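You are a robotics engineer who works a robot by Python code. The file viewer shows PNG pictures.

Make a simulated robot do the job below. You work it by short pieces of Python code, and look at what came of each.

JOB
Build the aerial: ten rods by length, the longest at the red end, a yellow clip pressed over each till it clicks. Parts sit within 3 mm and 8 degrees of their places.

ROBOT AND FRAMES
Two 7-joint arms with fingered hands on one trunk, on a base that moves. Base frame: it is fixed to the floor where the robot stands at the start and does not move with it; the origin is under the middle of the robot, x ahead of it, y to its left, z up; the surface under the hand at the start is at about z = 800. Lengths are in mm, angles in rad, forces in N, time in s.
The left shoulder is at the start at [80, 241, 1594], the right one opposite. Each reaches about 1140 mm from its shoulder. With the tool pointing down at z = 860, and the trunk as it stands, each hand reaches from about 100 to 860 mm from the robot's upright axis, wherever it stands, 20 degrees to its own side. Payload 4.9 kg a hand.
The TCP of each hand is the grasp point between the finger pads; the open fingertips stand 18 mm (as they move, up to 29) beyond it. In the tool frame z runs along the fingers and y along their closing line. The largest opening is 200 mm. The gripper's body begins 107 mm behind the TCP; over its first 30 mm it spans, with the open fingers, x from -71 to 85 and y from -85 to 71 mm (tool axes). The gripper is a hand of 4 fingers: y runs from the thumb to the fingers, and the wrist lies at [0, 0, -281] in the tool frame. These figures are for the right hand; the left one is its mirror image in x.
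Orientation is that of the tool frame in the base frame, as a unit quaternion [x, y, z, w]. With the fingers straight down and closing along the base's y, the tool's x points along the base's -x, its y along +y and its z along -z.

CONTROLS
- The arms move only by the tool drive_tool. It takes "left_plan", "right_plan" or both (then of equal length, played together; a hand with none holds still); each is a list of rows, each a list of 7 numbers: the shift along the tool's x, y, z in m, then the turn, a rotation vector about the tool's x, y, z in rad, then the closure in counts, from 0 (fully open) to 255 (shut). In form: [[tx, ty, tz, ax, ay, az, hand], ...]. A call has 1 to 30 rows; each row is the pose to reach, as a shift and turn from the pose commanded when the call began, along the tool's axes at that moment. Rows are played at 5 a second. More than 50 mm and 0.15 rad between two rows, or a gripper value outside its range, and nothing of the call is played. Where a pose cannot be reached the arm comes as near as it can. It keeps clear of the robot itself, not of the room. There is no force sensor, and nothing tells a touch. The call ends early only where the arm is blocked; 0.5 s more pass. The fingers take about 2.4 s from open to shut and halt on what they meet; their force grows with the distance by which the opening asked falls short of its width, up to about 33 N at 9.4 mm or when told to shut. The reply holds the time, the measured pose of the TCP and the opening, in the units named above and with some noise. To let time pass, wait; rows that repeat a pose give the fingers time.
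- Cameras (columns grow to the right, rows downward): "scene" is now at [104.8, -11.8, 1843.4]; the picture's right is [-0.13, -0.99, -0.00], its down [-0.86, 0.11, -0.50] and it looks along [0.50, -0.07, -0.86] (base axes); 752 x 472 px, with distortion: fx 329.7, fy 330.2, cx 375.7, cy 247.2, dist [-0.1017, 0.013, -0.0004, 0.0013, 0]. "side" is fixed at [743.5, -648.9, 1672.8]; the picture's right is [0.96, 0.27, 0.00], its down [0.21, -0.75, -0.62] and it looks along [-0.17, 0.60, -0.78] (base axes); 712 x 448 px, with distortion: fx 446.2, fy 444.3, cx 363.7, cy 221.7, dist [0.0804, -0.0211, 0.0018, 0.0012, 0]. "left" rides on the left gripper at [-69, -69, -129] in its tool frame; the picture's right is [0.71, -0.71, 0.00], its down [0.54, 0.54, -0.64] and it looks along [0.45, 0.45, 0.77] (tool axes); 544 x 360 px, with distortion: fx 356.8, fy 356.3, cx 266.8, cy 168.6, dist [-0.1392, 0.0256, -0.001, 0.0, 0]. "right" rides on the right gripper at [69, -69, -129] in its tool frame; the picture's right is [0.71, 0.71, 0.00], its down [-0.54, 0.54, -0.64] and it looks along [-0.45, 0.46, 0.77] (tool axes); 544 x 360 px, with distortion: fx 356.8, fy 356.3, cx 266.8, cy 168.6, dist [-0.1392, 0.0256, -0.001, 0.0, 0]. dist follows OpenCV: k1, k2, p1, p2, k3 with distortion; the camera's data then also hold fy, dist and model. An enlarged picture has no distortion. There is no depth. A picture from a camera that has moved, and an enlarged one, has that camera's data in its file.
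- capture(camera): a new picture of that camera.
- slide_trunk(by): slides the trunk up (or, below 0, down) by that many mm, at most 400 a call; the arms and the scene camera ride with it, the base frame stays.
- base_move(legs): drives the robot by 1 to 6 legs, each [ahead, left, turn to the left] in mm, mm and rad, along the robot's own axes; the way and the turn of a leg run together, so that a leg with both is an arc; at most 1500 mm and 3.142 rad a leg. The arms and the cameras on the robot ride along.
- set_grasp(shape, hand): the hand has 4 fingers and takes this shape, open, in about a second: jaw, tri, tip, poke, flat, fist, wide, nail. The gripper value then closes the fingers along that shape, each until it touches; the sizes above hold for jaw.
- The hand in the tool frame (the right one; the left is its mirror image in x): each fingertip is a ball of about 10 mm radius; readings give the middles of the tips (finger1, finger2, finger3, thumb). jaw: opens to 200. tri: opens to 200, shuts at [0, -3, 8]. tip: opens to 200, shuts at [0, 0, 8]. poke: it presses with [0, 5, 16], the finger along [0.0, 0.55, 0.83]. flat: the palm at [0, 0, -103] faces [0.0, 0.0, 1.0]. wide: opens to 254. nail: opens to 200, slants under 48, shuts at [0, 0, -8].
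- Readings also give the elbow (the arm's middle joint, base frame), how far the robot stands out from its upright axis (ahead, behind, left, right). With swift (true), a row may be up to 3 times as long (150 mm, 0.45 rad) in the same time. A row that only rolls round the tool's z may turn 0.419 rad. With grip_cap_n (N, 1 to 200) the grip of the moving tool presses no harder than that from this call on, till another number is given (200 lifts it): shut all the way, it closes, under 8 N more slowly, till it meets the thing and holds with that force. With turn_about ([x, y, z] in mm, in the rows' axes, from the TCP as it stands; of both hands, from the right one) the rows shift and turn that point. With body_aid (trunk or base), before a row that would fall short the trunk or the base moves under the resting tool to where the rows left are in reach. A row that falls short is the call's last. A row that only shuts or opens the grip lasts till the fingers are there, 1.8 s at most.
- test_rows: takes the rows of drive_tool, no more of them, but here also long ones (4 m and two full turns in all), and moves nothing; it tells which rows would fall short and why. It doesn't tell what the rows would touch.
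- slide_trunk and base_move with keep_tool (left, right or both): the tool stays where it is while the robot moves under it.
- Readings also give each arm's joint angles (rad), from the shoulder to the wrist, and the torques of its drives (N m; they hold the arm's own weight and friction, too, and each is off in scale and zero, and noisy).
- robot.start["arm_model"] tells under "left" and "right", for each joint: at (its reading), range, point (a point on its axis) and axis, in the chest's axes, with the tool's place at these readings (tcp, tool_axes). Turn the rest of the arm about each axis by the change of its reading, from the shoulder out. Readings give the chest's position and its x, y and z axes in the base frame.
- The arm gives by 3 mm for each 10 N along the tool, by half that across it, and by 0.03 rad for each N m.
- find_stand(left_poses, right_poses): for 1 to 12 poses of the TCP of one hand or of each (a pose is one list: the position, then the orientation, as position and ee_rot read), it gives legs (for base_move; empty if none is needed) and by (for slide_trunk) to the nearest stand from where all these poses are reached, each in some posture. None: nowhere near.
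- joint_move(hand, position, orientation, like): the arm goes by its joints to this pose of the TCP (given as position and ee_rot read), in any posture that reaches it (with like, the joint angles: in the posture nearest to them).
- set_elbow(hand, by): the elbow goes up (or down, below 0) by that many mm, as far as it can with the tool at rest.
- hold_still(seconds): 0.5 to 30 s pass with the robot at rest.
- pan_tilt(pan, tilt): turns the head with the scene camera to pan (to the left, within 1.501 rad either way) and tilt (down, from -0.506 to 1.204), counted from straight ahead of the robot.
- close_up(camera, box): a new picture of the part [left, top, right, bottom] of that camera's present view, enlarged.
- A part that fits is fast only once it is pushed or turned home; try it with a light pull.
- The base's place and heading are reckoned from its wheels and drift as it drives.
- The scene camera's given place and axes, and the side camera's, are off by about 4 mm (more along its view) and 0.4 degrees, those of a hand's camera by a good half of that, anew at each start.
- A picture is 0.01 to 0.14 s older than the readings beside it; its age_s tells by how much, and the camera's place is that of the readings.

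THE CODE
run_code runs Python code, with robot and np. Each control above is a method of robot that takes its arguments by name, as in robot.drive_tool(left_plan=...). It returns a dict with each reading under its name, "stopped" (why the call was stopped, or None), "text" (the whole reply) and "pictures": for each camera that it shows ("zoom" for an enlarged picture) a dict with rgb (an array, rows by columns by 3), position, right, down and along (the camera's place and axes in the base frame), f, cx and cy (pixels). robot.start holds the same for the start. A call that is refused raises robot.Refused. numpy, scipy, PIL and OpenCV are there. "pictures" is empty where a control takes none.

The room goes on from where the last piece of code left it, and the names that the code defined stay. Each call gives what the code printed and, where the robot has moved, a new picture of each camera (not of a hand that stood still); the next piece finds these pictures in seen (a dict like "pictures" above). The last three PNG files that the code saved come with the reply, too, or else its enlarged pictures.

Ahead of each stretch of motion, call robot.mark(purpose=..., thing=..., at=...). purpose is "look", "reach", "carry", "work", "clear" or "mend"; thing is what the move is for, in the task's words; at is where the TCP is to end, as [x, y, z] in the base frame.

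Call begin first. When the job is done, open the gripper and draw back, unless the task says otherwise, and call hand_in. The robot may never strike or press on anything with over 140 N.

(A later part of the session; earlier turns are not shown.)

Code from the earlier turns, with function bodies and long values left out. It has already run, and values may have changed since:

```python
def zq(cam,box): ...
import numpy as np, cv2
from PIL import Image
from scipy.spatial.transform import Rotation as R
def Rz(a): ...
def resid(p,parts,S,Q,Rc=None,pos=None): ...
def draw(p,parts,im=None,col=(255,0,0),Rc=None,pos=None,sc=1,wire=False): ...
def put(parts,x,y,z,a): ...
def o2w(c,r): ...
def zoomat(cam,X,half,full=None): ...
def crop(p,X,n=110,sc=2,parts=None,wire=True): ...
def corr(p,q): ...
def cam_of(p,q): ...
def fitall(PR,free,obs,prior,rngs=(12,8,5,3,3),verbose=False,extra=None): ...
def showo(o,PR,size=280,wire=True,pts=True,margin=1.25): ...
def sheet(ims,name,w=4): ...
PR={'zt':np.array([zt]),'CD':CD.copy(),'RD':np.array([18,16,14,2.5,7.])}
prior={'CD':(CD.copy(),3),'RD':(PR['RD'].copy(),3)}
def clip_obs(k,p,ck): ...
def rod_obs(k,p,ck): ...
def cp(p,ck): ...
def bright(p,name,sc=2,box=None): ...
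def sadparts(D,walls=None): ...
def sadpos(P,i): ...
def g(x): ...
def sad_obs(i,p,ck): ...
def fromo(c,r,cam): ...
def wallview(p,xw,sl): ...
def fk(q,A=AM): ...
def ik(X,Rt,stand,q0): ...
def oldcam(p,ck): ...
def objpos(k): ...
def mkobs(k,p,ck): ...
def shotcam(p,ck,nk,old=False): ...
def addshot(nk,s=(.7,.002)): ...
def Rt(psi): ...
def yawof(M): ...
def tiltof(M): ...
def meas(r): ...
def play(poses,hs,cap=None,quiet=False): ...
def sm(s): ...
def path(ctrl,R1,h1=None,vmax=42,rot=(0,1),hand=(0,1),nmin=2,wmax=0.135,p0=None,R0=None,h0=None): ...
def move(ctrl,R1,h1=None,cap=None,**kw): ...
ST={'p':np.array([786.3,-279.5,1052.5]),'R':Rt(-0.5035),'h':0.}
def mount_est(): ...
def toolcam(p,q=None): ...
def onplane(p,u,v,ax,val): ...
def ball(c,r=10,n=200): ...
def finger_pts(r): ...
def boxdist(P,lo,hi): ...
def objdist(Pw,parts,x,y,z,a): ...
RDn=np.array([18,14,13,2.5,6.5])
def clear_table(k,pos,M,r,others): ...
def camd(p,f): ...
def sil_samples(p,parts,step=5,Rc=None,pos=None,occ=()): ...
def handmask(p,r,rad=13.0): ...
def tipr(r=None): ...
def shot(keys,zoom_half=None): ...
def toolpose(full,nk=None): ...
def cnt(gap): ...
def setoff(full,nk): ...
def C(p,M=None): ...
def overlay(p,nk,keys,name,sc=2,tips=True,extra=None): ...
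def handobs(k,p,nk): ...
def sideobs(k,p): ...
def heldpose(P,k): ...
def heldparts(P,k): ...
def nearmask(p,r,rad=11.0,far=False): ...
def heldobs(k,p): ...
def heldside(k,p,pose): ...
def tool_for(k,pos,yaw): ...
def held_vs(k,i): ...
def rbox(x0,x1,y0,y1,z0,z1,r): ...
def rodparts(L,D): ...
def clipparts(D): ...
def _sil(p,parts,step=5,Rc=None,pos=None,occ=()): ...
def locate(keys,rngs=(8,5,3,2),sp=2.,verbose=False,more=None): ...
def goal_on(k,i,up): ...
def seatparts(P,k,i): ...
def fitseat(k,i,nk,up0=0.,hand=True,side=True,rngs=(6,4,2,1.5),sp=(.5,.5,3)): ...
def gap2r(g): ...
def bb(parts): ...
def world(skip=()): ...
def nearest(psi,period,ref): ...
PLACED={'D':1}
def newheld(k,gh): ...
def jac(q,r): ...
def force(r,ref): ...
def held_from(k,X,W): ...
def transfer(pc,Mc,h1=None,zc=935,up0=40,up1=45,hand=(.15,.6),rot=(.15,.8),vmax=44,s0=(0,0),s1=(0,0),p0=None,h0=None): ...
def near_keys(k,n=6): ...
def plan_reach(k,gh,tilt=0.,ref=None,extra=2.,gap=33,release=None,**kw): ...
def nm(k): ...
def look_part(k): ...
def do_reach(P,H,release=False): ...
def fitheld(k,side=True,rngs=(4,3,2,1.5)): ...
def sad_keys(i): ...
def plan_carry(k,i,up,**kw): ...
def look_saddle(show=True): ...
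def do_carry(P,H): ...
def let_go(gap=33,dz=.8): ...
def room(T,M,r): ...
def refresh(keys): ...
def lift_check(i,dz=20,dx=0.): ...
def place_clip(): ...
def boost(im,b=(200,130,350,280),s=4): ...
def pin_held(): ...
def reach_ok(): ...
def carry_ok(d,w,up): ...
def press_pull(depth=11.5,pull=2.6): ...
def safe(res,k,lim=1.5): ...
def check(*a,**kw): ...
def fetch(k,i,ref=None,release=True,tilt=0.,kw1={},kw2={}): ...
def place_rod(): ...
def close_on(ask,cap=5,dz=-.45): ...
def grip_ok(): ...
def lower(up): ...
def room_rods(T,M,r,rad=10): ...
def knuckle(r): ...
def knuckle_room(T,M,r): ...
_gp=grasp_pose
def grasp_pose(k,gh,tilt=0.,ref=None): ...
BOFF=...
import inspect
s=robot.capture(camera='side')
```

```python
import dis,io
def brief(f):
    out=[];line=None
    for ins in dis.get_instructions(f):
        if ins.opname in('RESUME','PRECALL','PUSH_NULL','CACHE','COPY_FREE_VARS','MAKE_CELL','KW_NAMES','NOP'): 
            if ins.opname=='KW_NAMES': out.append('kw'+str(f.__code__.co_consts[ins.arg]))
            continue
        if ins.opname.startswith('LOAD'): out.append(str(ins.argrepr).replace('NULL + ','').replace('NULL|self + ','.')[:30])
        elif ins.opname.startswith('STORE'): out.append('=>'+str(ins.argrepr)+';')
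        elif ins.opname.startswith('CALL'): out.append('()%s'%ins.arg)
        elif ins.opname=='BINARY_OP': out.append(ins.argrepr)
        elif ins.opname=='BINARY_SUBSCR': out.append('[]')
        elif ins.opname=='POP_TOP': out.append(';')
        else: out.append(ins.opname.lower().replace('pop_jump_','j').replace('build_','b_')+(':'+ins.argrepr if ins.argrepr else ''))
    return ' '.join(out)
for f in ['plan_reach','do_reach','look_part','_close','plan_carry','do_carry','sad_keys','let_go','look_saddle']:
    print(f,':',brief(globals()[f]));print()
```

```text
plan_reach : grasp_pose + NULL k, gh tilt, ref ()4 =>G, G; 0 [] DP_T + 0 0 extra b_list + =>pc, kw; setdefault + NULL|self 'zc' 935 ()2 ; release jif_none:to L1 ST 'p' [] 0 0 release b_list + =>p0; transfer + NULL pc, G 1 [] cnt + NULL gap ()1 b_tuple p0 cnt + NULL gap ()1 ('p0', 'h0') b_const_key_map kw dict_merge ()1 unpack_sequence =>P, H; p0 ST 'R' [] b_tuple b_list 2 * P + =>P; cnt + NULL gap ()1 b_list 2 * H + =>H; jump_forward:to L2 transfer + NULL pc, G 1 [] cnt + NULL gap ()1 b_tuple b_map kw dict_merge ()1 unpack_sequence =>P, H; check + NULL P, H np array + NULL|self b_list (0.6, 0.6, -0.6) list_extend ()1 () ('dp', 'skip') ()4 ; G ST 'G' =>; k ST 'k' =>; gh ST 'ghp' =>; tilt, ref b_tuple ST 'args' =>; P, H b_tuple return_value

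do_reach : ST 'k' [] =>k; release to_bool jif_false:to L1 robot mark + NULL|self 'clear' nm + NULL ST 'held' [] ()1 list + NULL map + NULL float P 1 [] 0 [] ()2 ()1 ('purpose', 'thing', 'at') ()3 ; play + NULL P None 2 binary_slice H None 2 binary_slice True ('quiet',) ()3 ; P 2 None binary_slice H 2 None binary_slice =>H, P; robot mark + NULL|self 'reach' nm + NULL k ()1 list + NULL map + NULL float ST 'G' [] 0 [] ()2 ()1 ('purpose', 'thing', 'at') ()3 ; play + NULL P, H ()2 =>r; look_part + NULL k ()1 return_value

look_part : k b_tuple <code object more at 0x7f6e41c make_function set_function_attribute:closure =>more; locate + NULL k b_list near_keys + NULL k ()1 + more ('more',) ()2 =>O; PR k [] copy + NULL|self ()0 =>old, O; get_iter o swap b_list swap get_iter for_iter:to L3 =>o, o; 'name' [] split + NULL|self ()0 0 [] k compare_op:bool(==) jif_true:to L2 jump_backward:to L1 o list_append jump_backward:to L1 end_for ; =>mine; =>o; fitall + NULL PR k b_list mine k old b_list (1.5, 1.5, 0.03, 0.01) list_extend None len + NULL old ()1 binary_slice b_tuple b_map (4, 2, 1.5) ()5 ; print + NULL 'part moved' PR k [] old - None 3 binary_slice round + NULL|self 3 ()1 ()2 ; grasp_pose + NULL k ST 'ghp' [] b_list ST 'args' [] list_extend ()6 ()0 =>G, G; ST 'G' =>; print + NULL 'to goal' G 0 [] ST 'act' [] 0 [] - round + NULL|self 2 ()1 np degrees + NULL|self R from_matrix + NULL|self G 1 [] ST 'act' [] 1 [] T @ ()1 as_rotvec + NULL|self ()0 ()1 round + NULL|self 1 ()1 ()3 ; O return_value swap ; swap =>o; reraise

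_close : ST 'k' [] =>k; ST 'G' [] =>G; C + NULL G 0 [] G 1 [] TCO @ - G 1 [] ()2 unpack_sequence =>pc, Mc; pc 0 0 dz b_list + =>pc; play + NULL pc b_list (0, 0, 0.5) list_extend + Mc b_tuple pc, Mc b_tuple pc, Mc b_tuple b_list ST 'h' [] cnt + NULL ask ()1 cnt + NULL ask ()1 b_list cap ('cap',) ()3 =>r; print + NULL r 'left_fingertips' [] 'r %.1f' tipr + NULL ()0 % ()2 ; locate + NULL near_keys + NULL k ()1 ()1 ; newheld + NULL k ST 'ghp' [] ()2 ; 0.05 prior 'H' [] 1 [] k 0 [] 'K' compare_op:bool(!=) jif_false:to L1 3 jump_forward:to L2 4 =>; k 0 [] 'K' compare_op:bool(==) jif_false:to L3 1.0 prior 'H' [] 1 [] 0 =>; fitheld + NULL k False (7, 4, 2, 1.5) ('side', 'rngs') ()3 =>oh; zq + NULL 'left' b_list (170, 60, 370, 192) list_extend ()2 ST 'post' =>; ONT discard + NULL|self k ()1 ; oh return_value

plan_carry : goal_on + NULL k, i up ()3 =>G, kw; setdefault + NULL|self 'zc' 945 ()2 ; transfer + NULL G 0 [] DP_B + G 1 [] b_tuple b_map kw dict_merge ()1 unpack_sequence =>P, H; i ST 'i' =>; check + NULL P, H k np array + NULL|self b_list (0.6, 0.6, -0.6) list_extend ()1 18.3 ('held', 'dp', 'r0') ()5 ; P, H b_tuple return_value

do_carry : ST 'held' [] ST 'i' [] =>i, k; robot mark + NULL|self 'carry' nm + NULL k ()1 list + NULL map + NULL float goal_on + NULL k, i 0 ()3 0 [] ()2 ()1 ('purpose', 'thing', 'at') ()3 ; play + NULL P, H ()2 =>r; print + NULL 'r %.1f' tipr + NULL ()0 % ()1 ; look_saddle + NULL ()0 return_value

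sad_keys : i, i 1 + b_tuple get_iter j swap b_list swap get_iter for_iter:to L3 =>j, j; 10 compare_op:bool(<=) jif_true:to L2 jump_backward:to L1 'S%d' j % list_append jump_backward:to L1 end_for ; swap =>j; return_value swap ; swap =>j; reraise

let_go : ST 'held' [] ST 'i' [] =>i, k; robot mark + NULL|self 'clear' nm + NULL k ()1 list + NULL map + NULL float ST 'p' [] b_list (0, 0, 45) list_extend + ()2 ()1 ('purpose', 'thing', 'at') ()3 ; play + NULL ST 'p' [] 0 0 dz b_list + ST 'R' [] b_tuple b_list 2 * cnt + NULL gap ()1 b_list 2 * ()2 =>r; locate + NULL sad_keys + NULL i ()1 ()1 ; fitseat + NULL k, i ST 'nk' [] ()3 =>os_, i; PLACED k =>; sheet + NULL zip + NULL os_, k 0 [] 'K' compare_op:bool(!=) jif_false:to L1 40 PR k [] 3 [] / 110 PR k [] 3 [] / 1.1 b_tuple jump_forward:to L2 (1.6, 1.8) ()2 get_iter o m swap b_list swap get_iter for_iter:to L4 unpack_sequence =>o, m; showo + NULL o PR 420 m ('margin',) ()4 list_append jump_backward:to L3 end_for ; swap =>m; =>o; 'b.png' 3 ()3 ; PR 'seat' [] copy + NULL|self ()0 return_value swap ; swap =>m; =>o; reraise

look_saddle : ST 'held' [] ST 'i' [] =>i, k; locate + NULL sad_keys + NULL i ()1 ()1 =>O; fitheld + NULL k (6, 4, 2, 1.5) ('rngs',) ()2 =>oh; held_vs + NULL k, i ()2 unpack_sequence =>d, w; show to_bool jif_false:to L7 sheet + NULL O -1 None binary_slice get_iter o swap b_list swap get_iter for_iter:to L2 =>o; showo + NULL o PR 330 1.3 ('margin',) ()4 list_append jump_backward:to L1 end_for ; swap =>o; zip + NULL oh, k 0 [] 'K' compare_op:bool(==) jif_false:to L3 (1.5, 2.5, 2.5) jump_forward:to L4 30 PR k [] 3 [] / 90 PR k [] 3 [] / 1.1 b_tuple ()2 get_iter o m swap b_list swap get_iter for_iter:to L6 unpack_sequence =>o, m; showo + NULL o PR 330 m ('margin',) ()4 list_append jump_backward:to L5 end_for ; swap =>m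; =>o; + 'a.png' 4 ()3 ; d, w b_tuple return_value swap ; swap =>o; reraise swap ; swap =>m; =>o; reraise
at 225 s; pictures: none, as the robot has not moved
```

```python
refresh(['B'])
print(PR['B'],PR['zt'],PR['boom'])
for BOFF in (2,3):
  for tl in (4,6,7):
    T,M=grasp_pose('B',11.6,tl,np.radians(-130))
    tips=np.array([[18.5,0,8],[0,18.5,8],[-18.5,0,8],[0,-18.5,8]])@M.T+T
    print(BOFF,tl,'knuckle',knuckle_room(T,M,24.5),knuckle_room(T,M,18.5),room_rods(T,M,24.5),'tip z over table',(tips[:,2]-PR['zt'][0]).round(1))
BOFF=3
P,H=plan_reach('B',11.6,tilt=6,ref=np.radians(-130),extra=25,gap=30,release=-2.0,zc=940,rot=(.15,.8))
for p,m in P: print(p.round(1),np.degrees(np.arctan2(-m[1,0],-m[0,0])).round(0))
```

```text
B [-0.01 -0.07] 0.0 98 108 0.06 | 
[810.168 267.864   1.635  89.713] [801.29] [684.176 173.447 867.432   1.631  41.925]
2 4 knuckle 0.0 0.9 {'A': 7.7, 'C': 8.0} tip z over table [12.5 10.7 10.7 12.5]
2 6 knuckle 1.5 3.0 {'A': 9.8, 'C': 6.6} tip z over table [13.  10.2 10.2 13. ]
2 7 knuckle 2.6 4.1 {'A': 10.9, 'C': 5.9} tip z over table [13.2 10.  10.  13.2]
3 4 knuckle 0.4 1.9 {'A': 8.7, 'C': 7.2} tip z over table [12.5 10.7 10.7 12.5]
3 6 knuckle 2.5 4.0 {'A': 10.8, 'C': 5.8} tip z over table [13.  10.2 10.2 13. ]
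3 7 knuckle 3.6 5.1 {'A': 11.9, 'C': 5.1} tip z over table [13.2 10.  10.  13.2]
rows 25 clearance {'G': (4.6, 1), 'K10': (-5.4, 1)}
[688.3 109.7 900.1] -39.0
[688.3 109.7 900.1] -39.0
[688.3 109.7 904.9] -39.0
[688.4 109.7 912.1] -39.0
[688.5 109.9 921.6] -39.0
[689.3 111.  933. ] -41.0
[694.3 117.2 943. ] -46.0
[703.3 128.5 945.7] -51.0
[713.4 141.  946.1] -57.0
[724.1 154.5 945.7] -64.0
[735.3 168.5 945.4] -71.0
[746.9 183.  945.2] -78.0
[758.7 197.8 945.3] -86.0
[770.6 212.7 945.5] -94.0
[782.4 227.5 945.8] -101.0
[793.9 241.9 944.7] -108.0
[804.1 254.8 937.9] -115.0
[809.2 261.  923. ] -121.0
[810.6 262.9 907.1] -126.0
[811.1 263.5 892.3] -130.0
[811.2 263.7 879.1] -131.0
[811.3 263.7 867.6] -131.0
[811.3 263.7 858.1] -131.0
[811.3 263.7 850.8] -131.0
[811.3 263.7 846. ] -131.0
at 225 s; pictures: 1001_zoom.png
```

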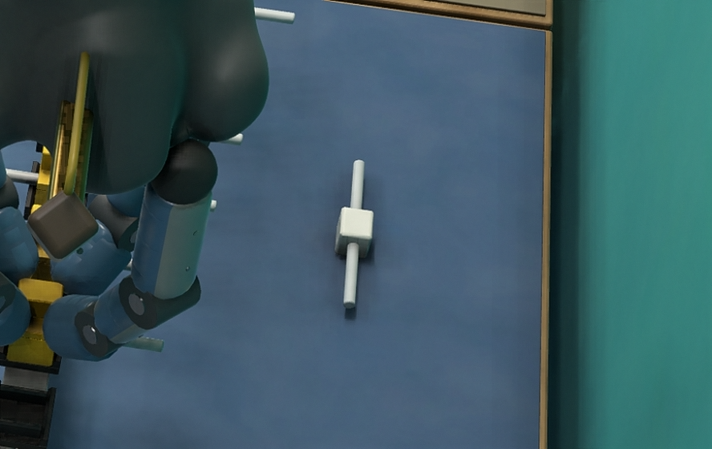

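```python
O=do_reach(P,H,release=True)
print(ST['r']['left_fingertips'],tipr())
overlay(ST['pre'],ST['nk'],['B'],'c.png')
z=zoomat('side',[790,290,870],70);Image.fromarray(z['rgb']).save('a.png')
z=zoomat('scene',[775,305,870],40,full=ST['r']['pictures'] if 'scene' in ST['r'].get('pictures',{}) else seen);Image.fromarray(z['rgb']).save('b.png')
```

```text
t 231.0 rows 23 cmd [811.3 263.7 846. ] err [-0.8  2.4  1.2] [ 0.002 -0.     0.005] gap 29.9 stopped None
n102c_left [-1.06  1.02  0.47] [('B', 20, 0.04), ('B', 24, 0.06)]
cmd-actual [ 1.43 -0.67 -1.43] [-0.    -0.    -0.002]
part moved [-0.012  0.065 -0.001]
to goal [  0.51  -0.31 -26.63] [-0.  -0.  -0.2]
[[-24.6, -0.4, 8.3], [0.3, 24.0, 7.8], [24.4, -0.2, 8.3], [0.2, -25.2, 8.4]] 24.551685010254754
at 231 s; pictures: scene, left, side, c.png, a.png, b.png
```

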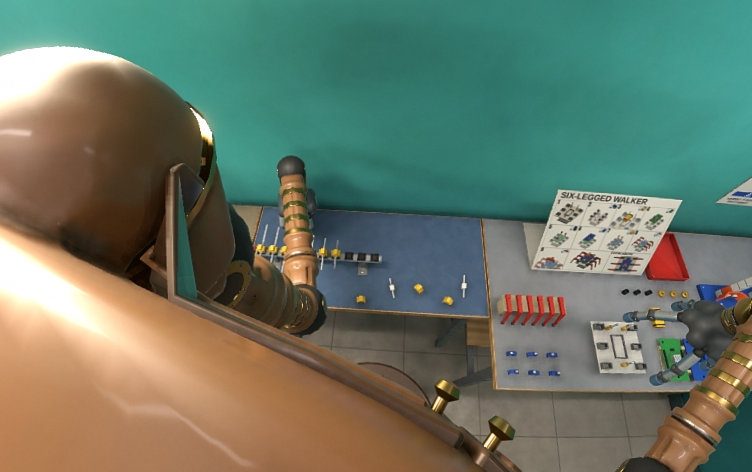

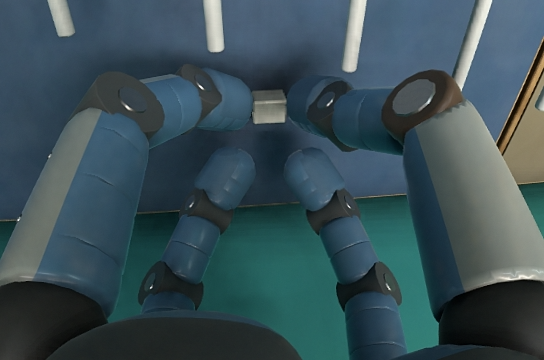

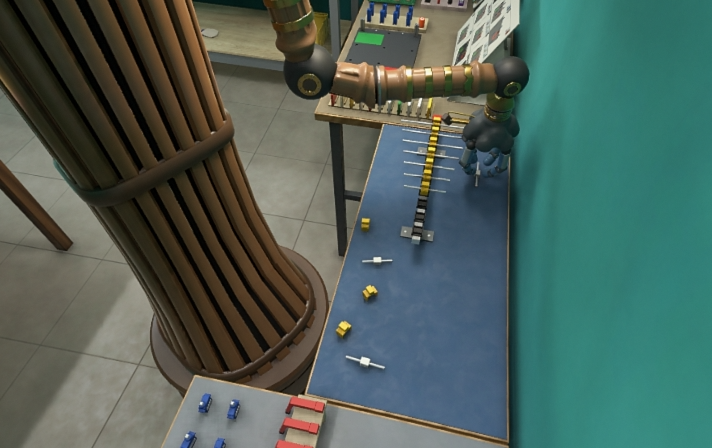

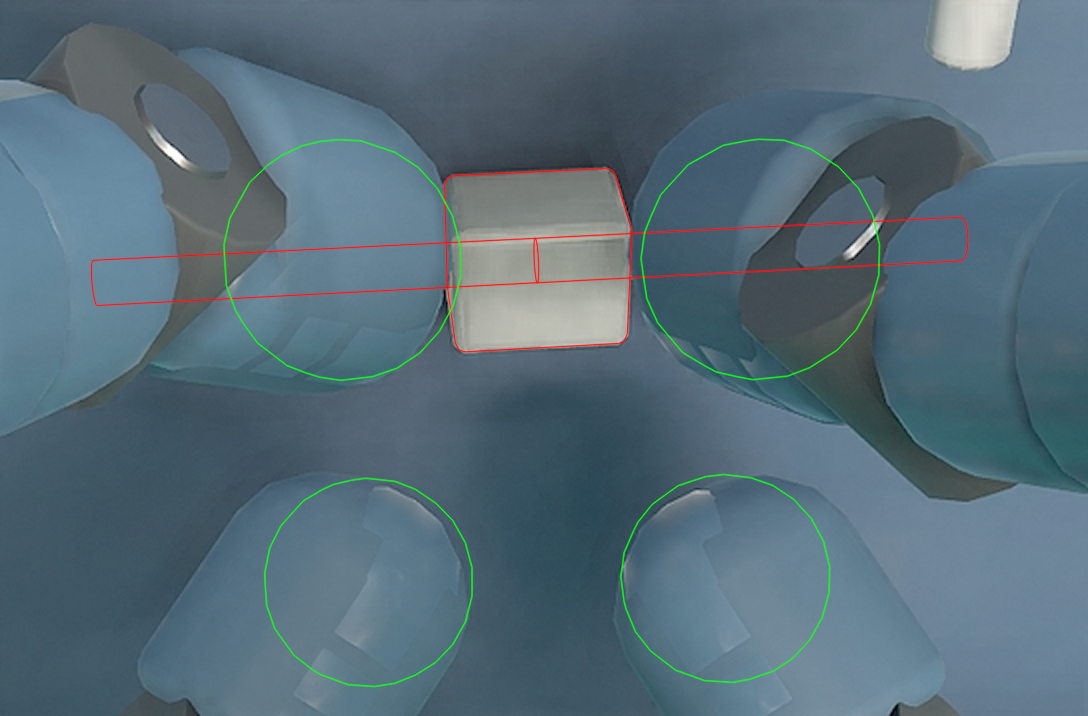

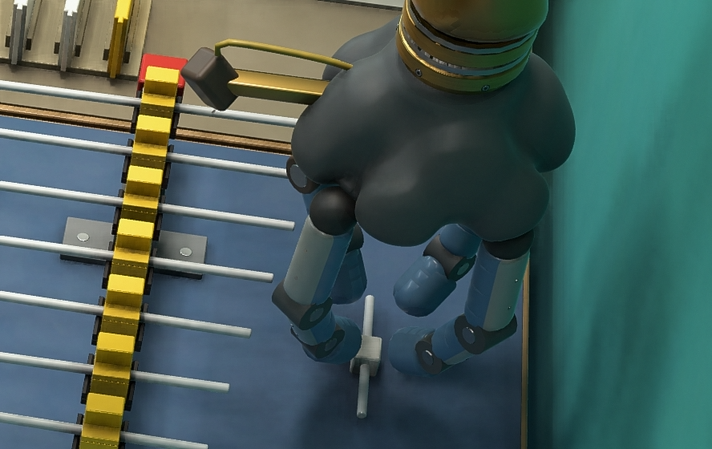

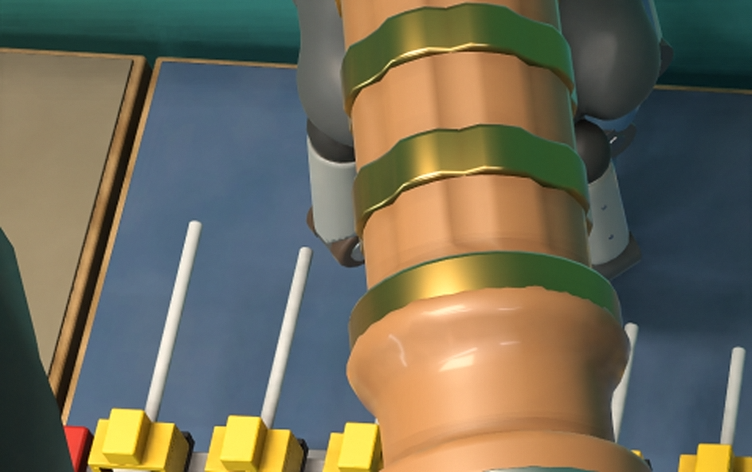

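```python
p=robot.capture(camera='left')['pictures']['left']
z=zq('left',[330,0,544,142])
Rc,pos=cam_of(z,PR['c_left']+PR[ST['nk']])
c,a=sadpos(PR,2)
u=np.array([np.sin(a),-np.cos(a),0])
tipA=c+u*PR['A'][3]/2+[0,0,6.5];print(tipA)
c3,a=sadpos(PR,3);tipC=c3+u*PR['C'][3]/2+[0,0,6.5]
T,M=ST['act']
K=knuckle(24.5)@M.T+T
im=Image.fromarray(z['rgb']);from PIL import ImageDraw;d=ImageDraw.Draw(im)
def prj(X):
    q=(np.atleast_2d(X)-pos)@Rc
    return np.c_[z['f']*q[:,0]/q[:,2]+z['cx'],z['f']*q[:,1]/q[:,2]+z['cy']]
print(Rc,z['right'])
for q in prj(K): d.ellipse([q[0]-1,q[1]-1,q[0]+1,q[1]+1],fill=(255,0,0))
for q in prj(np.array([tipA,tipC])): d.ellipse([q[0]-3,q[1]-3,q[0]+3,q[1]+3],fill=(0,255,0))
im.resize((im.width*2,im.height*2)).save('a.png')
print(knuckle_room(*ST['G'],24.5))
```

```text
[763.385 325.207 873.932]
[[-0.067  0.992  0.106]
 [ 0.767 -0.017  0.641]
 [ 0.638  0.124 -0.76 ]] [-0.067  0.992  0.107]
2.4
at 231 s; pictures: a.png
```

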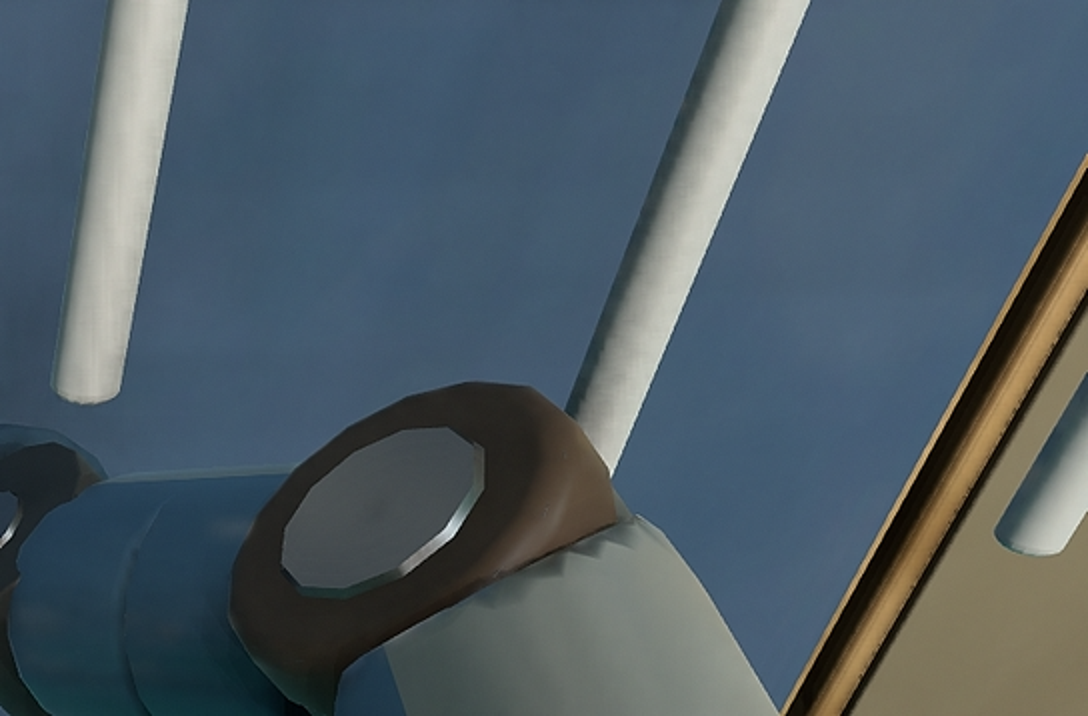

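```python
def prj(X):
    q=(np.atleast_2d(X)-pos)@Rc.T
    return np.c_[z['f']*q[:,0]/q[:,2]+z['cx'],z['f']*q[:,1]/q[:,2]+z['cy']]
im=Image.fromarray(z['rgb']);d=ImageDraw.Draw(im)
for q in prj(K): d.ellipse([q[0]-1,q[1]-1,q[0]+1,q[1]+1],fill=(255,0,0))
c1,a=sadpos(PR,1);tipD=c1+u*PR['D'][3]/2+[0,0,6.5]
for q in prj(np.array([tipA,tipC,tipD])): d.ellipse([q[0]-3,q[1]-3,q[0]+3,q[1]+3],fill=(0,255,0))
im.resize((im.width*2,im.height*2)).save('a.png')
```

```text
at 231 s; pictures: a.png
```

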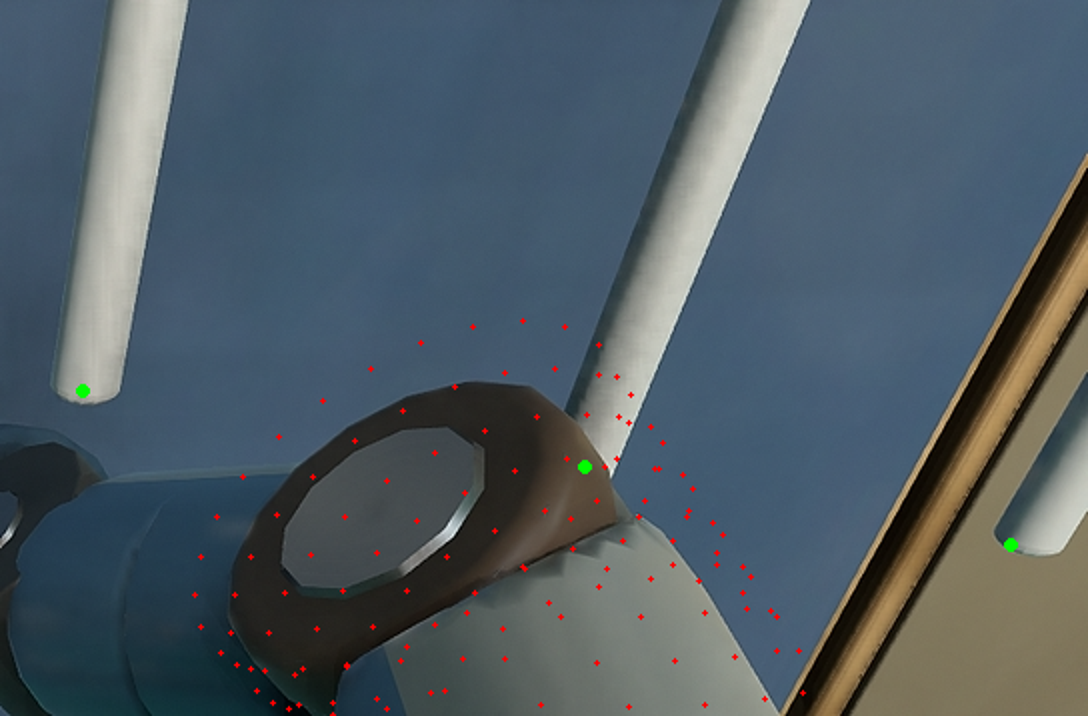

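```python
G=ST['G'];pc,Mc=C(G[0],G[1])
print(ST['p'],pc)
robot.mark(purpose='reach',thing=nm('B'),at=list(map(float,G[0])))
r=move([pc+[0,0,14],pc+[0,0,1.5]],Mc,vmax=10,nmin=4,rot=(0,.5))
O=look_part('B');print(reach_ok())
overlay(ST['pre'],ST['nk'],['B'],'c.png')
z=zq('left',[330,0,544,142]);Image.fromarray(z['rgb']).save('a.png')
```

```text
[811.316 263.736 846.046] [811.824 263.429 819.414]
t 232.1 rows 4 cmd [811.8 263.4 820.9] err [-1.5  2.4  1.2] [ 0.003 -0.     0.008] gap 29.9 stopped None
n103c_left [-0.22  1.51  0.38] [('B', 43, 0.03), ('B', 54, 0.05)]
cmd-actual [ 1.19 -0.59 -1.17] [ 0.    -0.003 -0.005]
part moved [-0.025  0.011  0.001]
to goal [-0.26  0.09 -1.24] [ 0.  -0.2 -0.1]
reach ok
True
at 232 s; pictures: scene, left, side, c.png, a.png
```

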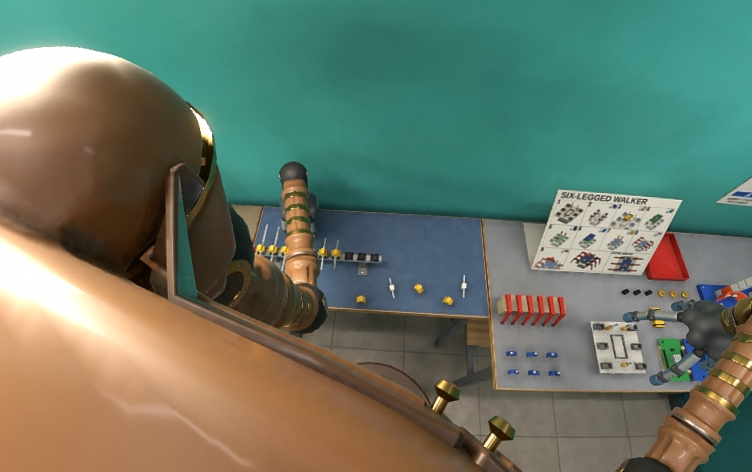

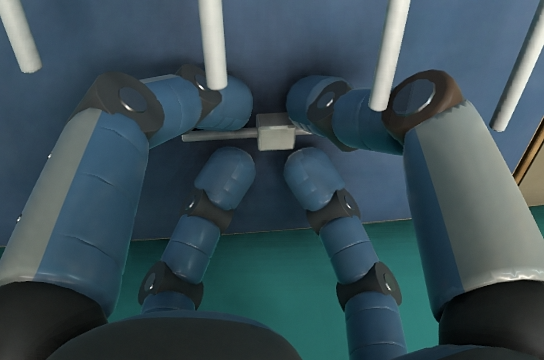

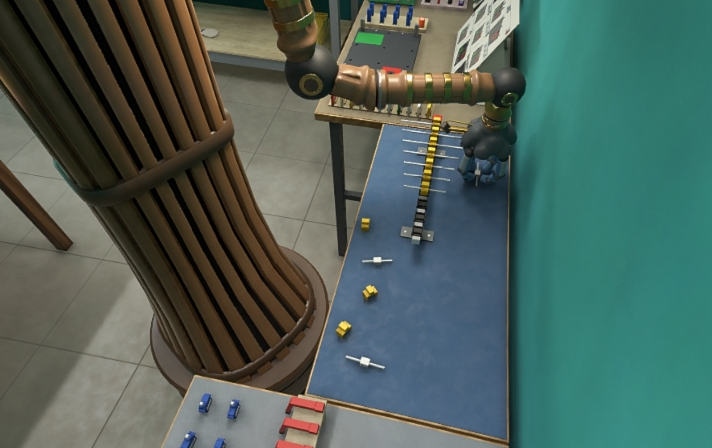

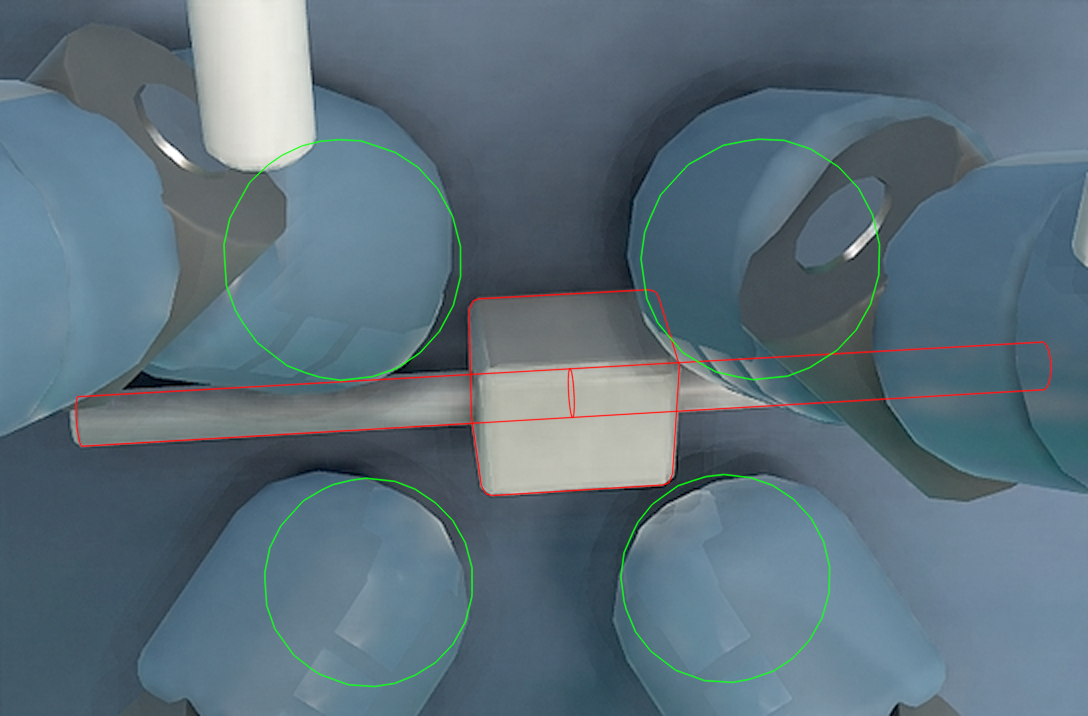

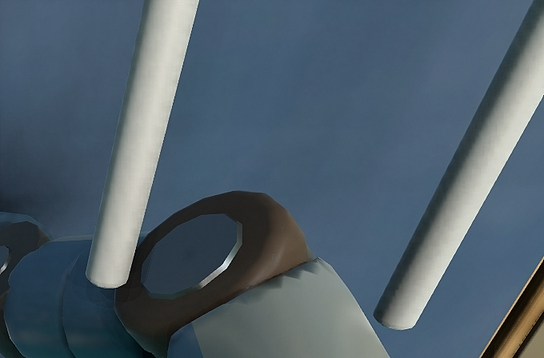

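```python
BOFF=2.5
ST['args']=(5.,np.radians(-130));ST['ghp']=11.3;ST['G']=grasp_pose('B',11.3,*ST['args'])
print(knuckle_room(*ST['G'],24.5),knuckle_room(*ST['G'],18.5))
oh=close_on(17.5)
Image.fromarray(np.hstack([ST['pre']['rgb'],ST['post']['rgb']])).save('c.png')
print(grip_ok(),PR['H'],ST['r']['left_finger_gap'])
```

```text
0.9 2.4
t 233.4 rows 3 cmd [811.  264.1 818.9] err [-0.8  2.5  2. ] [ 0.     0.002 -0.001] gap 19.7 stopped None
[[-19.2, 0.7, 6.8], [-0.6, 19.7, 7.8], [18.8, 0.7, 7.1], [0.0, -18.1, 8.3]] r 19.0
n104c_left [0. 0. 0.] []
cmd-actual [ 1.95 -0.16 -2.47] [-0.001 -0.004 -0.   ]
held [ 0.21  0.57 -0.83] [ 0.3 -4.7 -1.9] pts [41, 37] med [0.2, 0.2] dT [0. 0. 0.]
grip ok
True [ 0.215  0.575 -0.832  0.006 -0.082 -0.033] 19.7
at 233 s; pictures: scene, left, side, c.png
```

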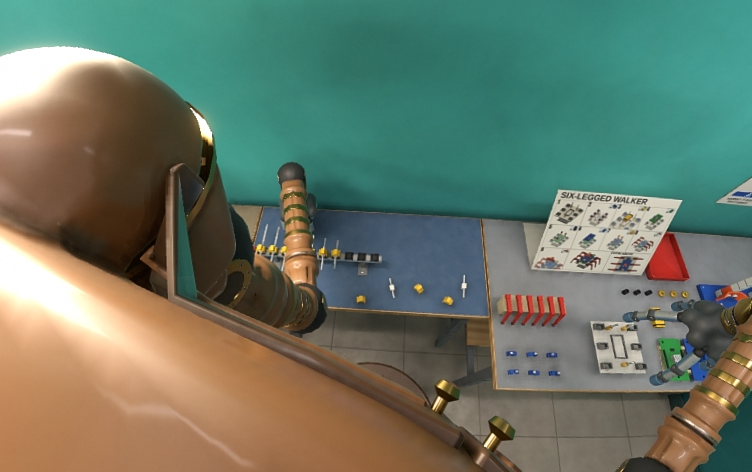

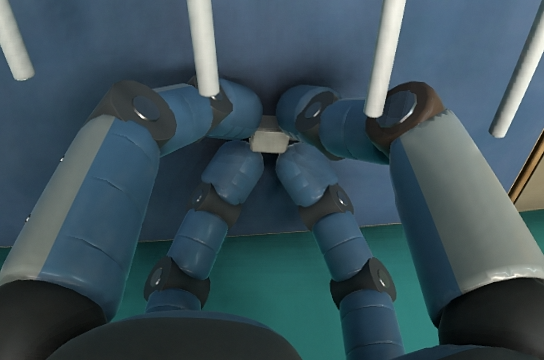

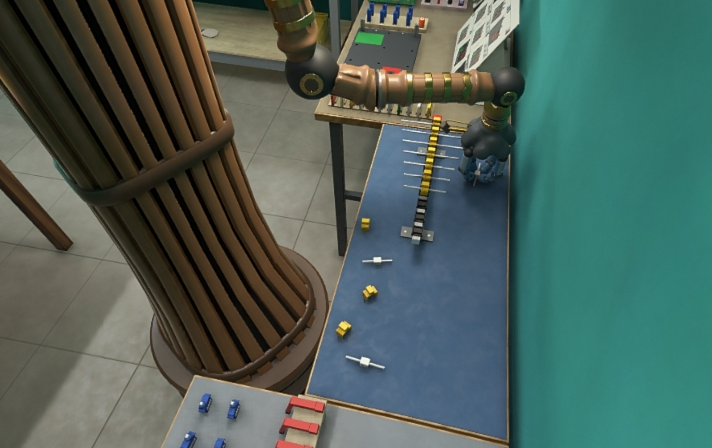

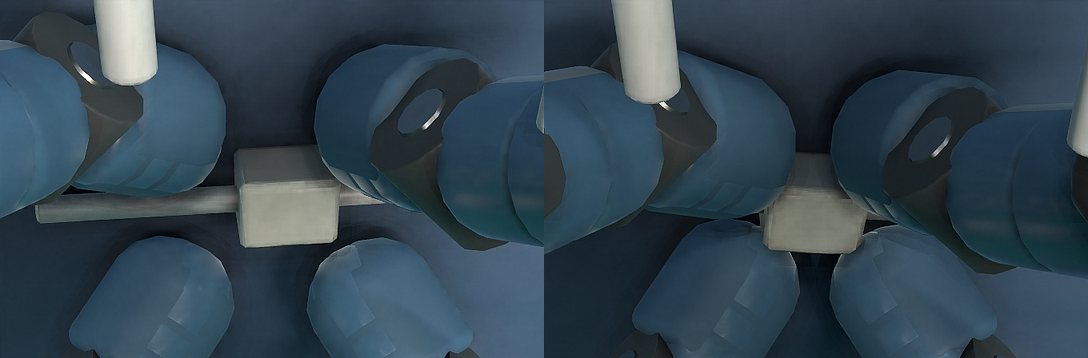

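```python
ok=lift_check(8,dz=24,dx=6.)
print(PR['H'])
if ok:
    pin_held();prior['H'][1][5]=.06
    P,H=plan_carry('B',8,8.0,rot=(.25,.88),zc=940,up1=38,up0=55)
    for p,m in P: print(p.round(1),np.degrees(np.arctan2(-m[1,0],-m[0,0])).round(0), round(float(np.degrees(np.arccos(-m[2,2]))),1))
```

```text
t 234.6 rows 4 cmd [817.  264.1 842.9] err [-0.9  1.8  1.5] [ 0.     0.002 -0.001] gap 20.2 stopped None
[[-19.2, 0.7, 6.8], [-0.6, 19.7, 7.8], [18.8, 0.7, 7.1], [0.0, -18.1, 8.3]]
n105c_left [0. 0. 0.] []
cmd-actual [ 2.41  0.32 -1.93] [ 0.001 -0.004  0.003]
held [ 0.1   0.42 -0.83] [ 0.  -4.4 -3.3] pts [40, 38, 45] med [0.18, 0.2, 0.8] dT [-0.   0.1  0.1]
hold ok
[ 0.1    0.417 -0.825  0.001 -0.077 -0.058]
rows 24 clearance {'K10': (4.2, 24), 'held:boom': (4.6, 24), 'boom': (5.7, 24)}
[817.  264.1 848. ] -132.0 5.0
[817.  264.1 855.7] -132.0 5.0
[817.  264.1 865.7] -132.0 5.0
[817.  264.  877.8] -132.0 5.0
[816.8 263.7 891.8] -132.0 5.0
[816.2 262.9 907.4] -132.0 5.0
[814.5 260.2 924. ] -128.0 5.0
[809.  251.5 938.6] -123.0 5.0
[799.3 236.4 944.6] -118.0 4.9
[788.6 219.8 945.8] -111.0 4.9
[777.7 202.7 945.5] -104.0 4.8
[766.6 185.4 945.2] -97.0 4.8
[755.5 168.2 945.1] -89.0 4.7
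[744.6 151.1 945.2] -82.0 4.7
[733.9 134.4 945.4] -74.0 4.6
[723.6 118.3 945.8] -67.0 4.6
[713.8 103.  945.9] -60.0 4.5
[704.6  88.7 945. ] -53.0 4.5
[696.6  76.2 940.9] -47.0 4.5
[692.7  70.2 929.3] -43.0 4.4
[692.   69.1 917.3] -39.0 4.4
[691.9  68.9 907.3] -38.0 4.4
[691.9  68.9 899.6] -38.0 4.4
[691.9  68.9 894.5] -38.0 4.4
at 235 s; pictures: scene, left, side, b.png
```

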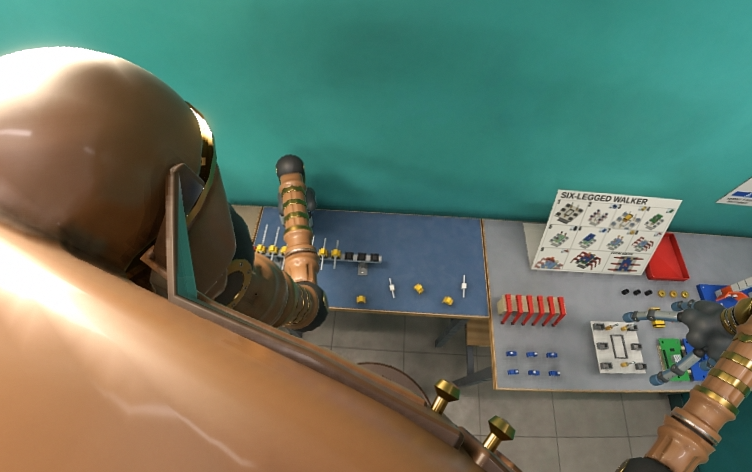

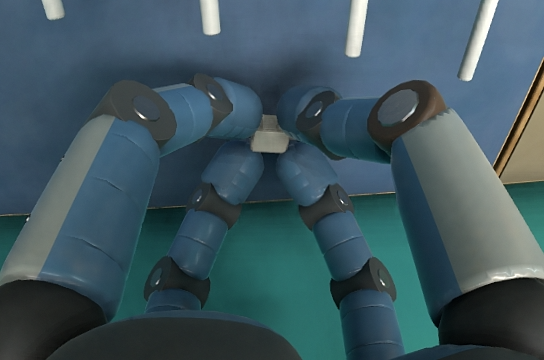

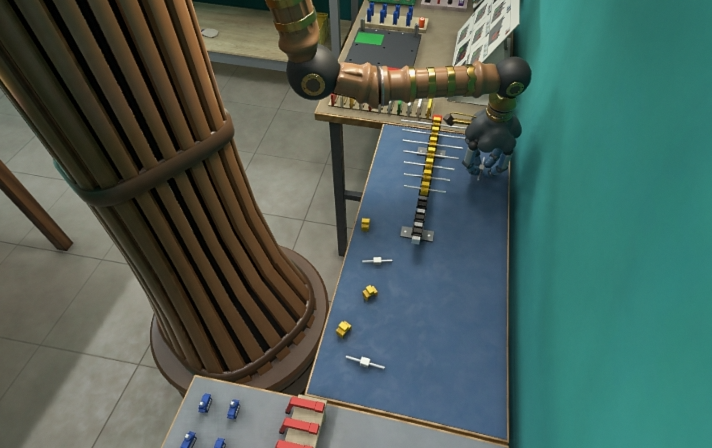

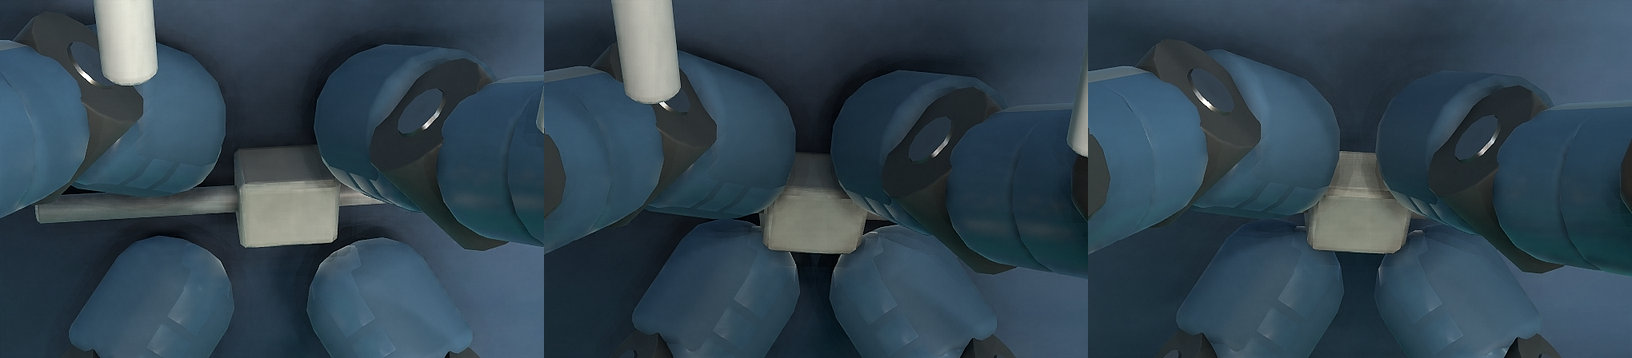

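```python
d,w=do_carry(P,H);good=carry_ok(d,w,8.0);pin_held();print(PR['H'])
```

```text
t 239.6 rows 24 cmd [691.9  68.9 894.5] err [-0.2  1.2  1.4] [0.005 0.002 0.   ] gap 19.3 stopped None
r 19.1
n106c_left [-0.64 -1.61 -0.67] [('S8', 12, 0.21), ('S9', 98, 0.04)]
cmd-actual [ 0.68  0.61 -1.87] [-0.004  0.001  0.001]
held [ 0.1   0.47 -0.8 ] [-0.  -4.2 -5.3] pts [38, 35, 21] med [0.21, 0.19, 0.29] dT [-0.1  0.1  0.1]
part vs saddle: along -0.11 across -0.10 up 8.90 rot [ 0.1  0.1 -2. ]
carry ok
[ 0.104  0.47  -0.796 -0.    -0.074 -0.093]
at 240 s; pictures: scene, left, side, a.png
```

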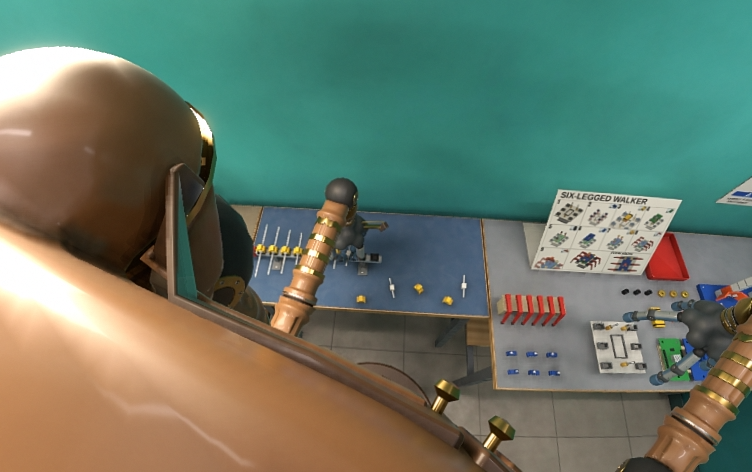

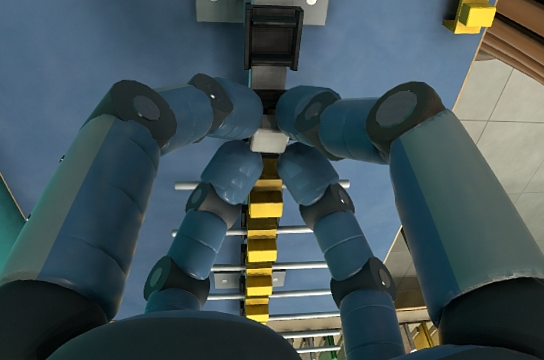

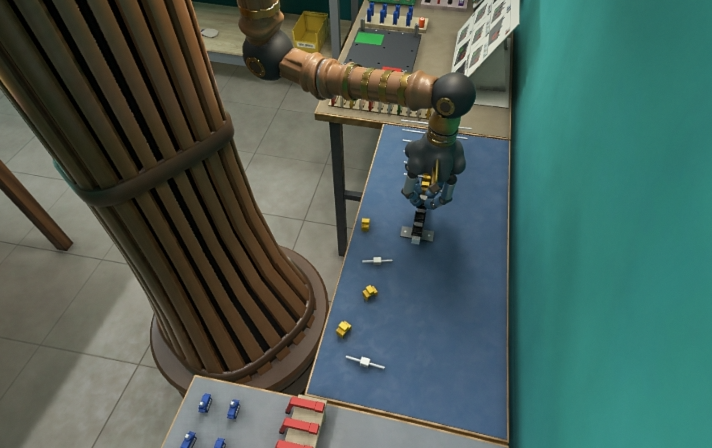

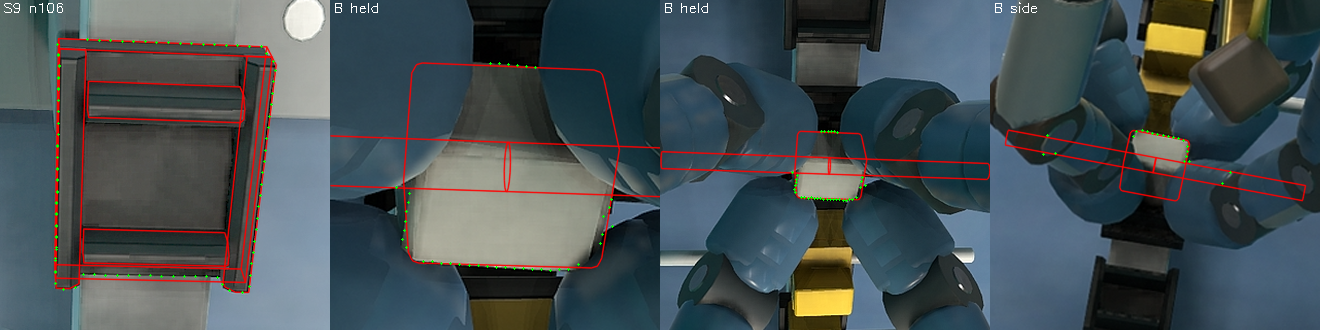

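```python
z1=zq('left',[225,105,315,165])
z2=zoomat('side',ST['act'][0]+[0,0,-12],26)
z3=zoomat('scene',ST['act'][0]+[0,0,-12],30,full=seen)
def gam(a,g=.6): return (255*(a/255.)**g).astype(np.uint8)
Image.fromarray(gam(z1['rgb'])).resize((1088,720)).save('a.png');Image.fromarray(gam(z2['rgb'])).resize((1068,672)).save('b.png');Image.fromarray(gam(z3['rgb'])).save('c.png')
print(brief(fitheld));print(brief(newheld));print(brief(held_vs))
```

```text
heldobs + NULL k zq + NULL 'left' k 0 [] 'K' compare_op:bool(==) jif_false:to L1 b_list (205, 80, 335, 166) list_extend jump_forward:to L2 b_list (205, 95, 335, 181) list_extend ()2 ()2 heldobs + NULL k zq + NULL 'left' b_list (120, 40, 420, 238) list_extend ()2 ()2 b_list =>obs; side to_bool jif_false:to L3 ST 'act' [] 0 [] ST 'act' [] 1 [] b_list (0, 0, 12) list_extend @ + =>X, obs; append + NULL|self heldside + NULL k zoomat + NULL 'side' X 58 ()3 ST 'act' [] ()3 ()1 ; fitall + NULL PR 'H' 'dT' b_list obs prior rngs ()5 =>sd; print + NULL 'held' PR 'H' [] None 3 binary_slice round + NULL|self 2 ()1 np degrees + NULL|self PR 'H' [] 3 None binary_slice ()1 round + NULL|self 1 ()1 'pts' obs get_iter o swap b_list swap get_iter for_iter:to L5 =>o; len + NULL o 'r' [] ()1 list_append jump_backward:to L4 end_for ; swap =>o; 'med' obs get_iter o swap b_list swap get_iter for_iter:to L9 =>o; len + NULL o 'r' [] ()1 to_bool jif_false:to L7 round + NULL float + NULL np median + NULL|self np abs + NULL|self o 'r' [] ()1 ()1 ()1 2 ()2 jump_forward:to L8 -1 list_append jump_backward:to L6 end_for ; swap =>o; 'dT' PR 'dT' [] round + NULL|self 1 ()1 ()9 ; obs return_value swap ; swap =>o; reraise swap ; swap =>o; reraise
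gh ST 'gh' =>; k ST 'held' =>; np zeros + NULL|self 3 ()1 PR 'dT' =>; ST 'act' [] unpack_sequence =>p, M; p, M b_list (0, 0, 8) list_extend @ + =>c; PR k [] 2 [] =>a; nearest + NULL a np pi yawof + NULL M ()1 k 0 [] 'K' compare_op:bool(==) jif_false:to L1 3 np pi * 4 / jump_forward:to L2 np pi 4 / + ()3 =>a; k 0 [] 'K' compare_op:bool(==) jif_false:to L3 KH0 jump_forward:to L4 RH0 =>B; R from_matrix + NULL|self M, B @ T Rz + NULL a ()1 @ ()1 as_rotvec + NULL|self ()0 =>w; M, B @ T np r_ PR k [] None 2 binary_slice PR 'zt' [] 0 [] gh + b_tuple [] c - @ =>d; np r_ 0 0 d 2 [] 0.2 + w b_tuple [] PR 'H' =>; PR 'H' [] copy + NULL|self ()0 k 0 [] 'K' compare_op:bool(==) jif_false:to L5 b_list (2, 0.7, 0.4, 0.03, 0.03, 0.05 list_extend jump_forward:to L6 b_list (0.7, 1, 0.4, 0.03, 0.03, 0.05 list_extend b_tuple prior 'H' =>; np zeros + NULL|self 3 ()1 1.0 b_tuple prior 'dT' =>; return_const:None
sadpos + NULL PR i ()2 unpack_sequence =>c, a; heldpose + NULL PR k ()2 unpack_sequence =>p, Rm; ST 'act' [] 0 [] ST 'act' [] 1 [] p @ + =>X; ST 'act' [] 1 [] Rm @ =>W; k 0 [] 'K' compare_op:bool(==) jif_false:to L1 a jump_forward:to L2 a np pi 2 / - =>yaw; Rz + NULL a ()1 T X, c - @ =>d; np degrees + NULL|self R from_matrix + NULL|self Rz + NULL yaw ()1 T W @ ()1 as_rotvec + NULL|self ()0 ()1 =>w; print + NULL 'part vs saddle: along %.2f ac tuple + NULL d ()1 % 'rot' w round + NULL|self 1 ()1 ()3 ; d, w b_tuple return_value
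at 240 s; pictures: a.png, b.png, c.png
```

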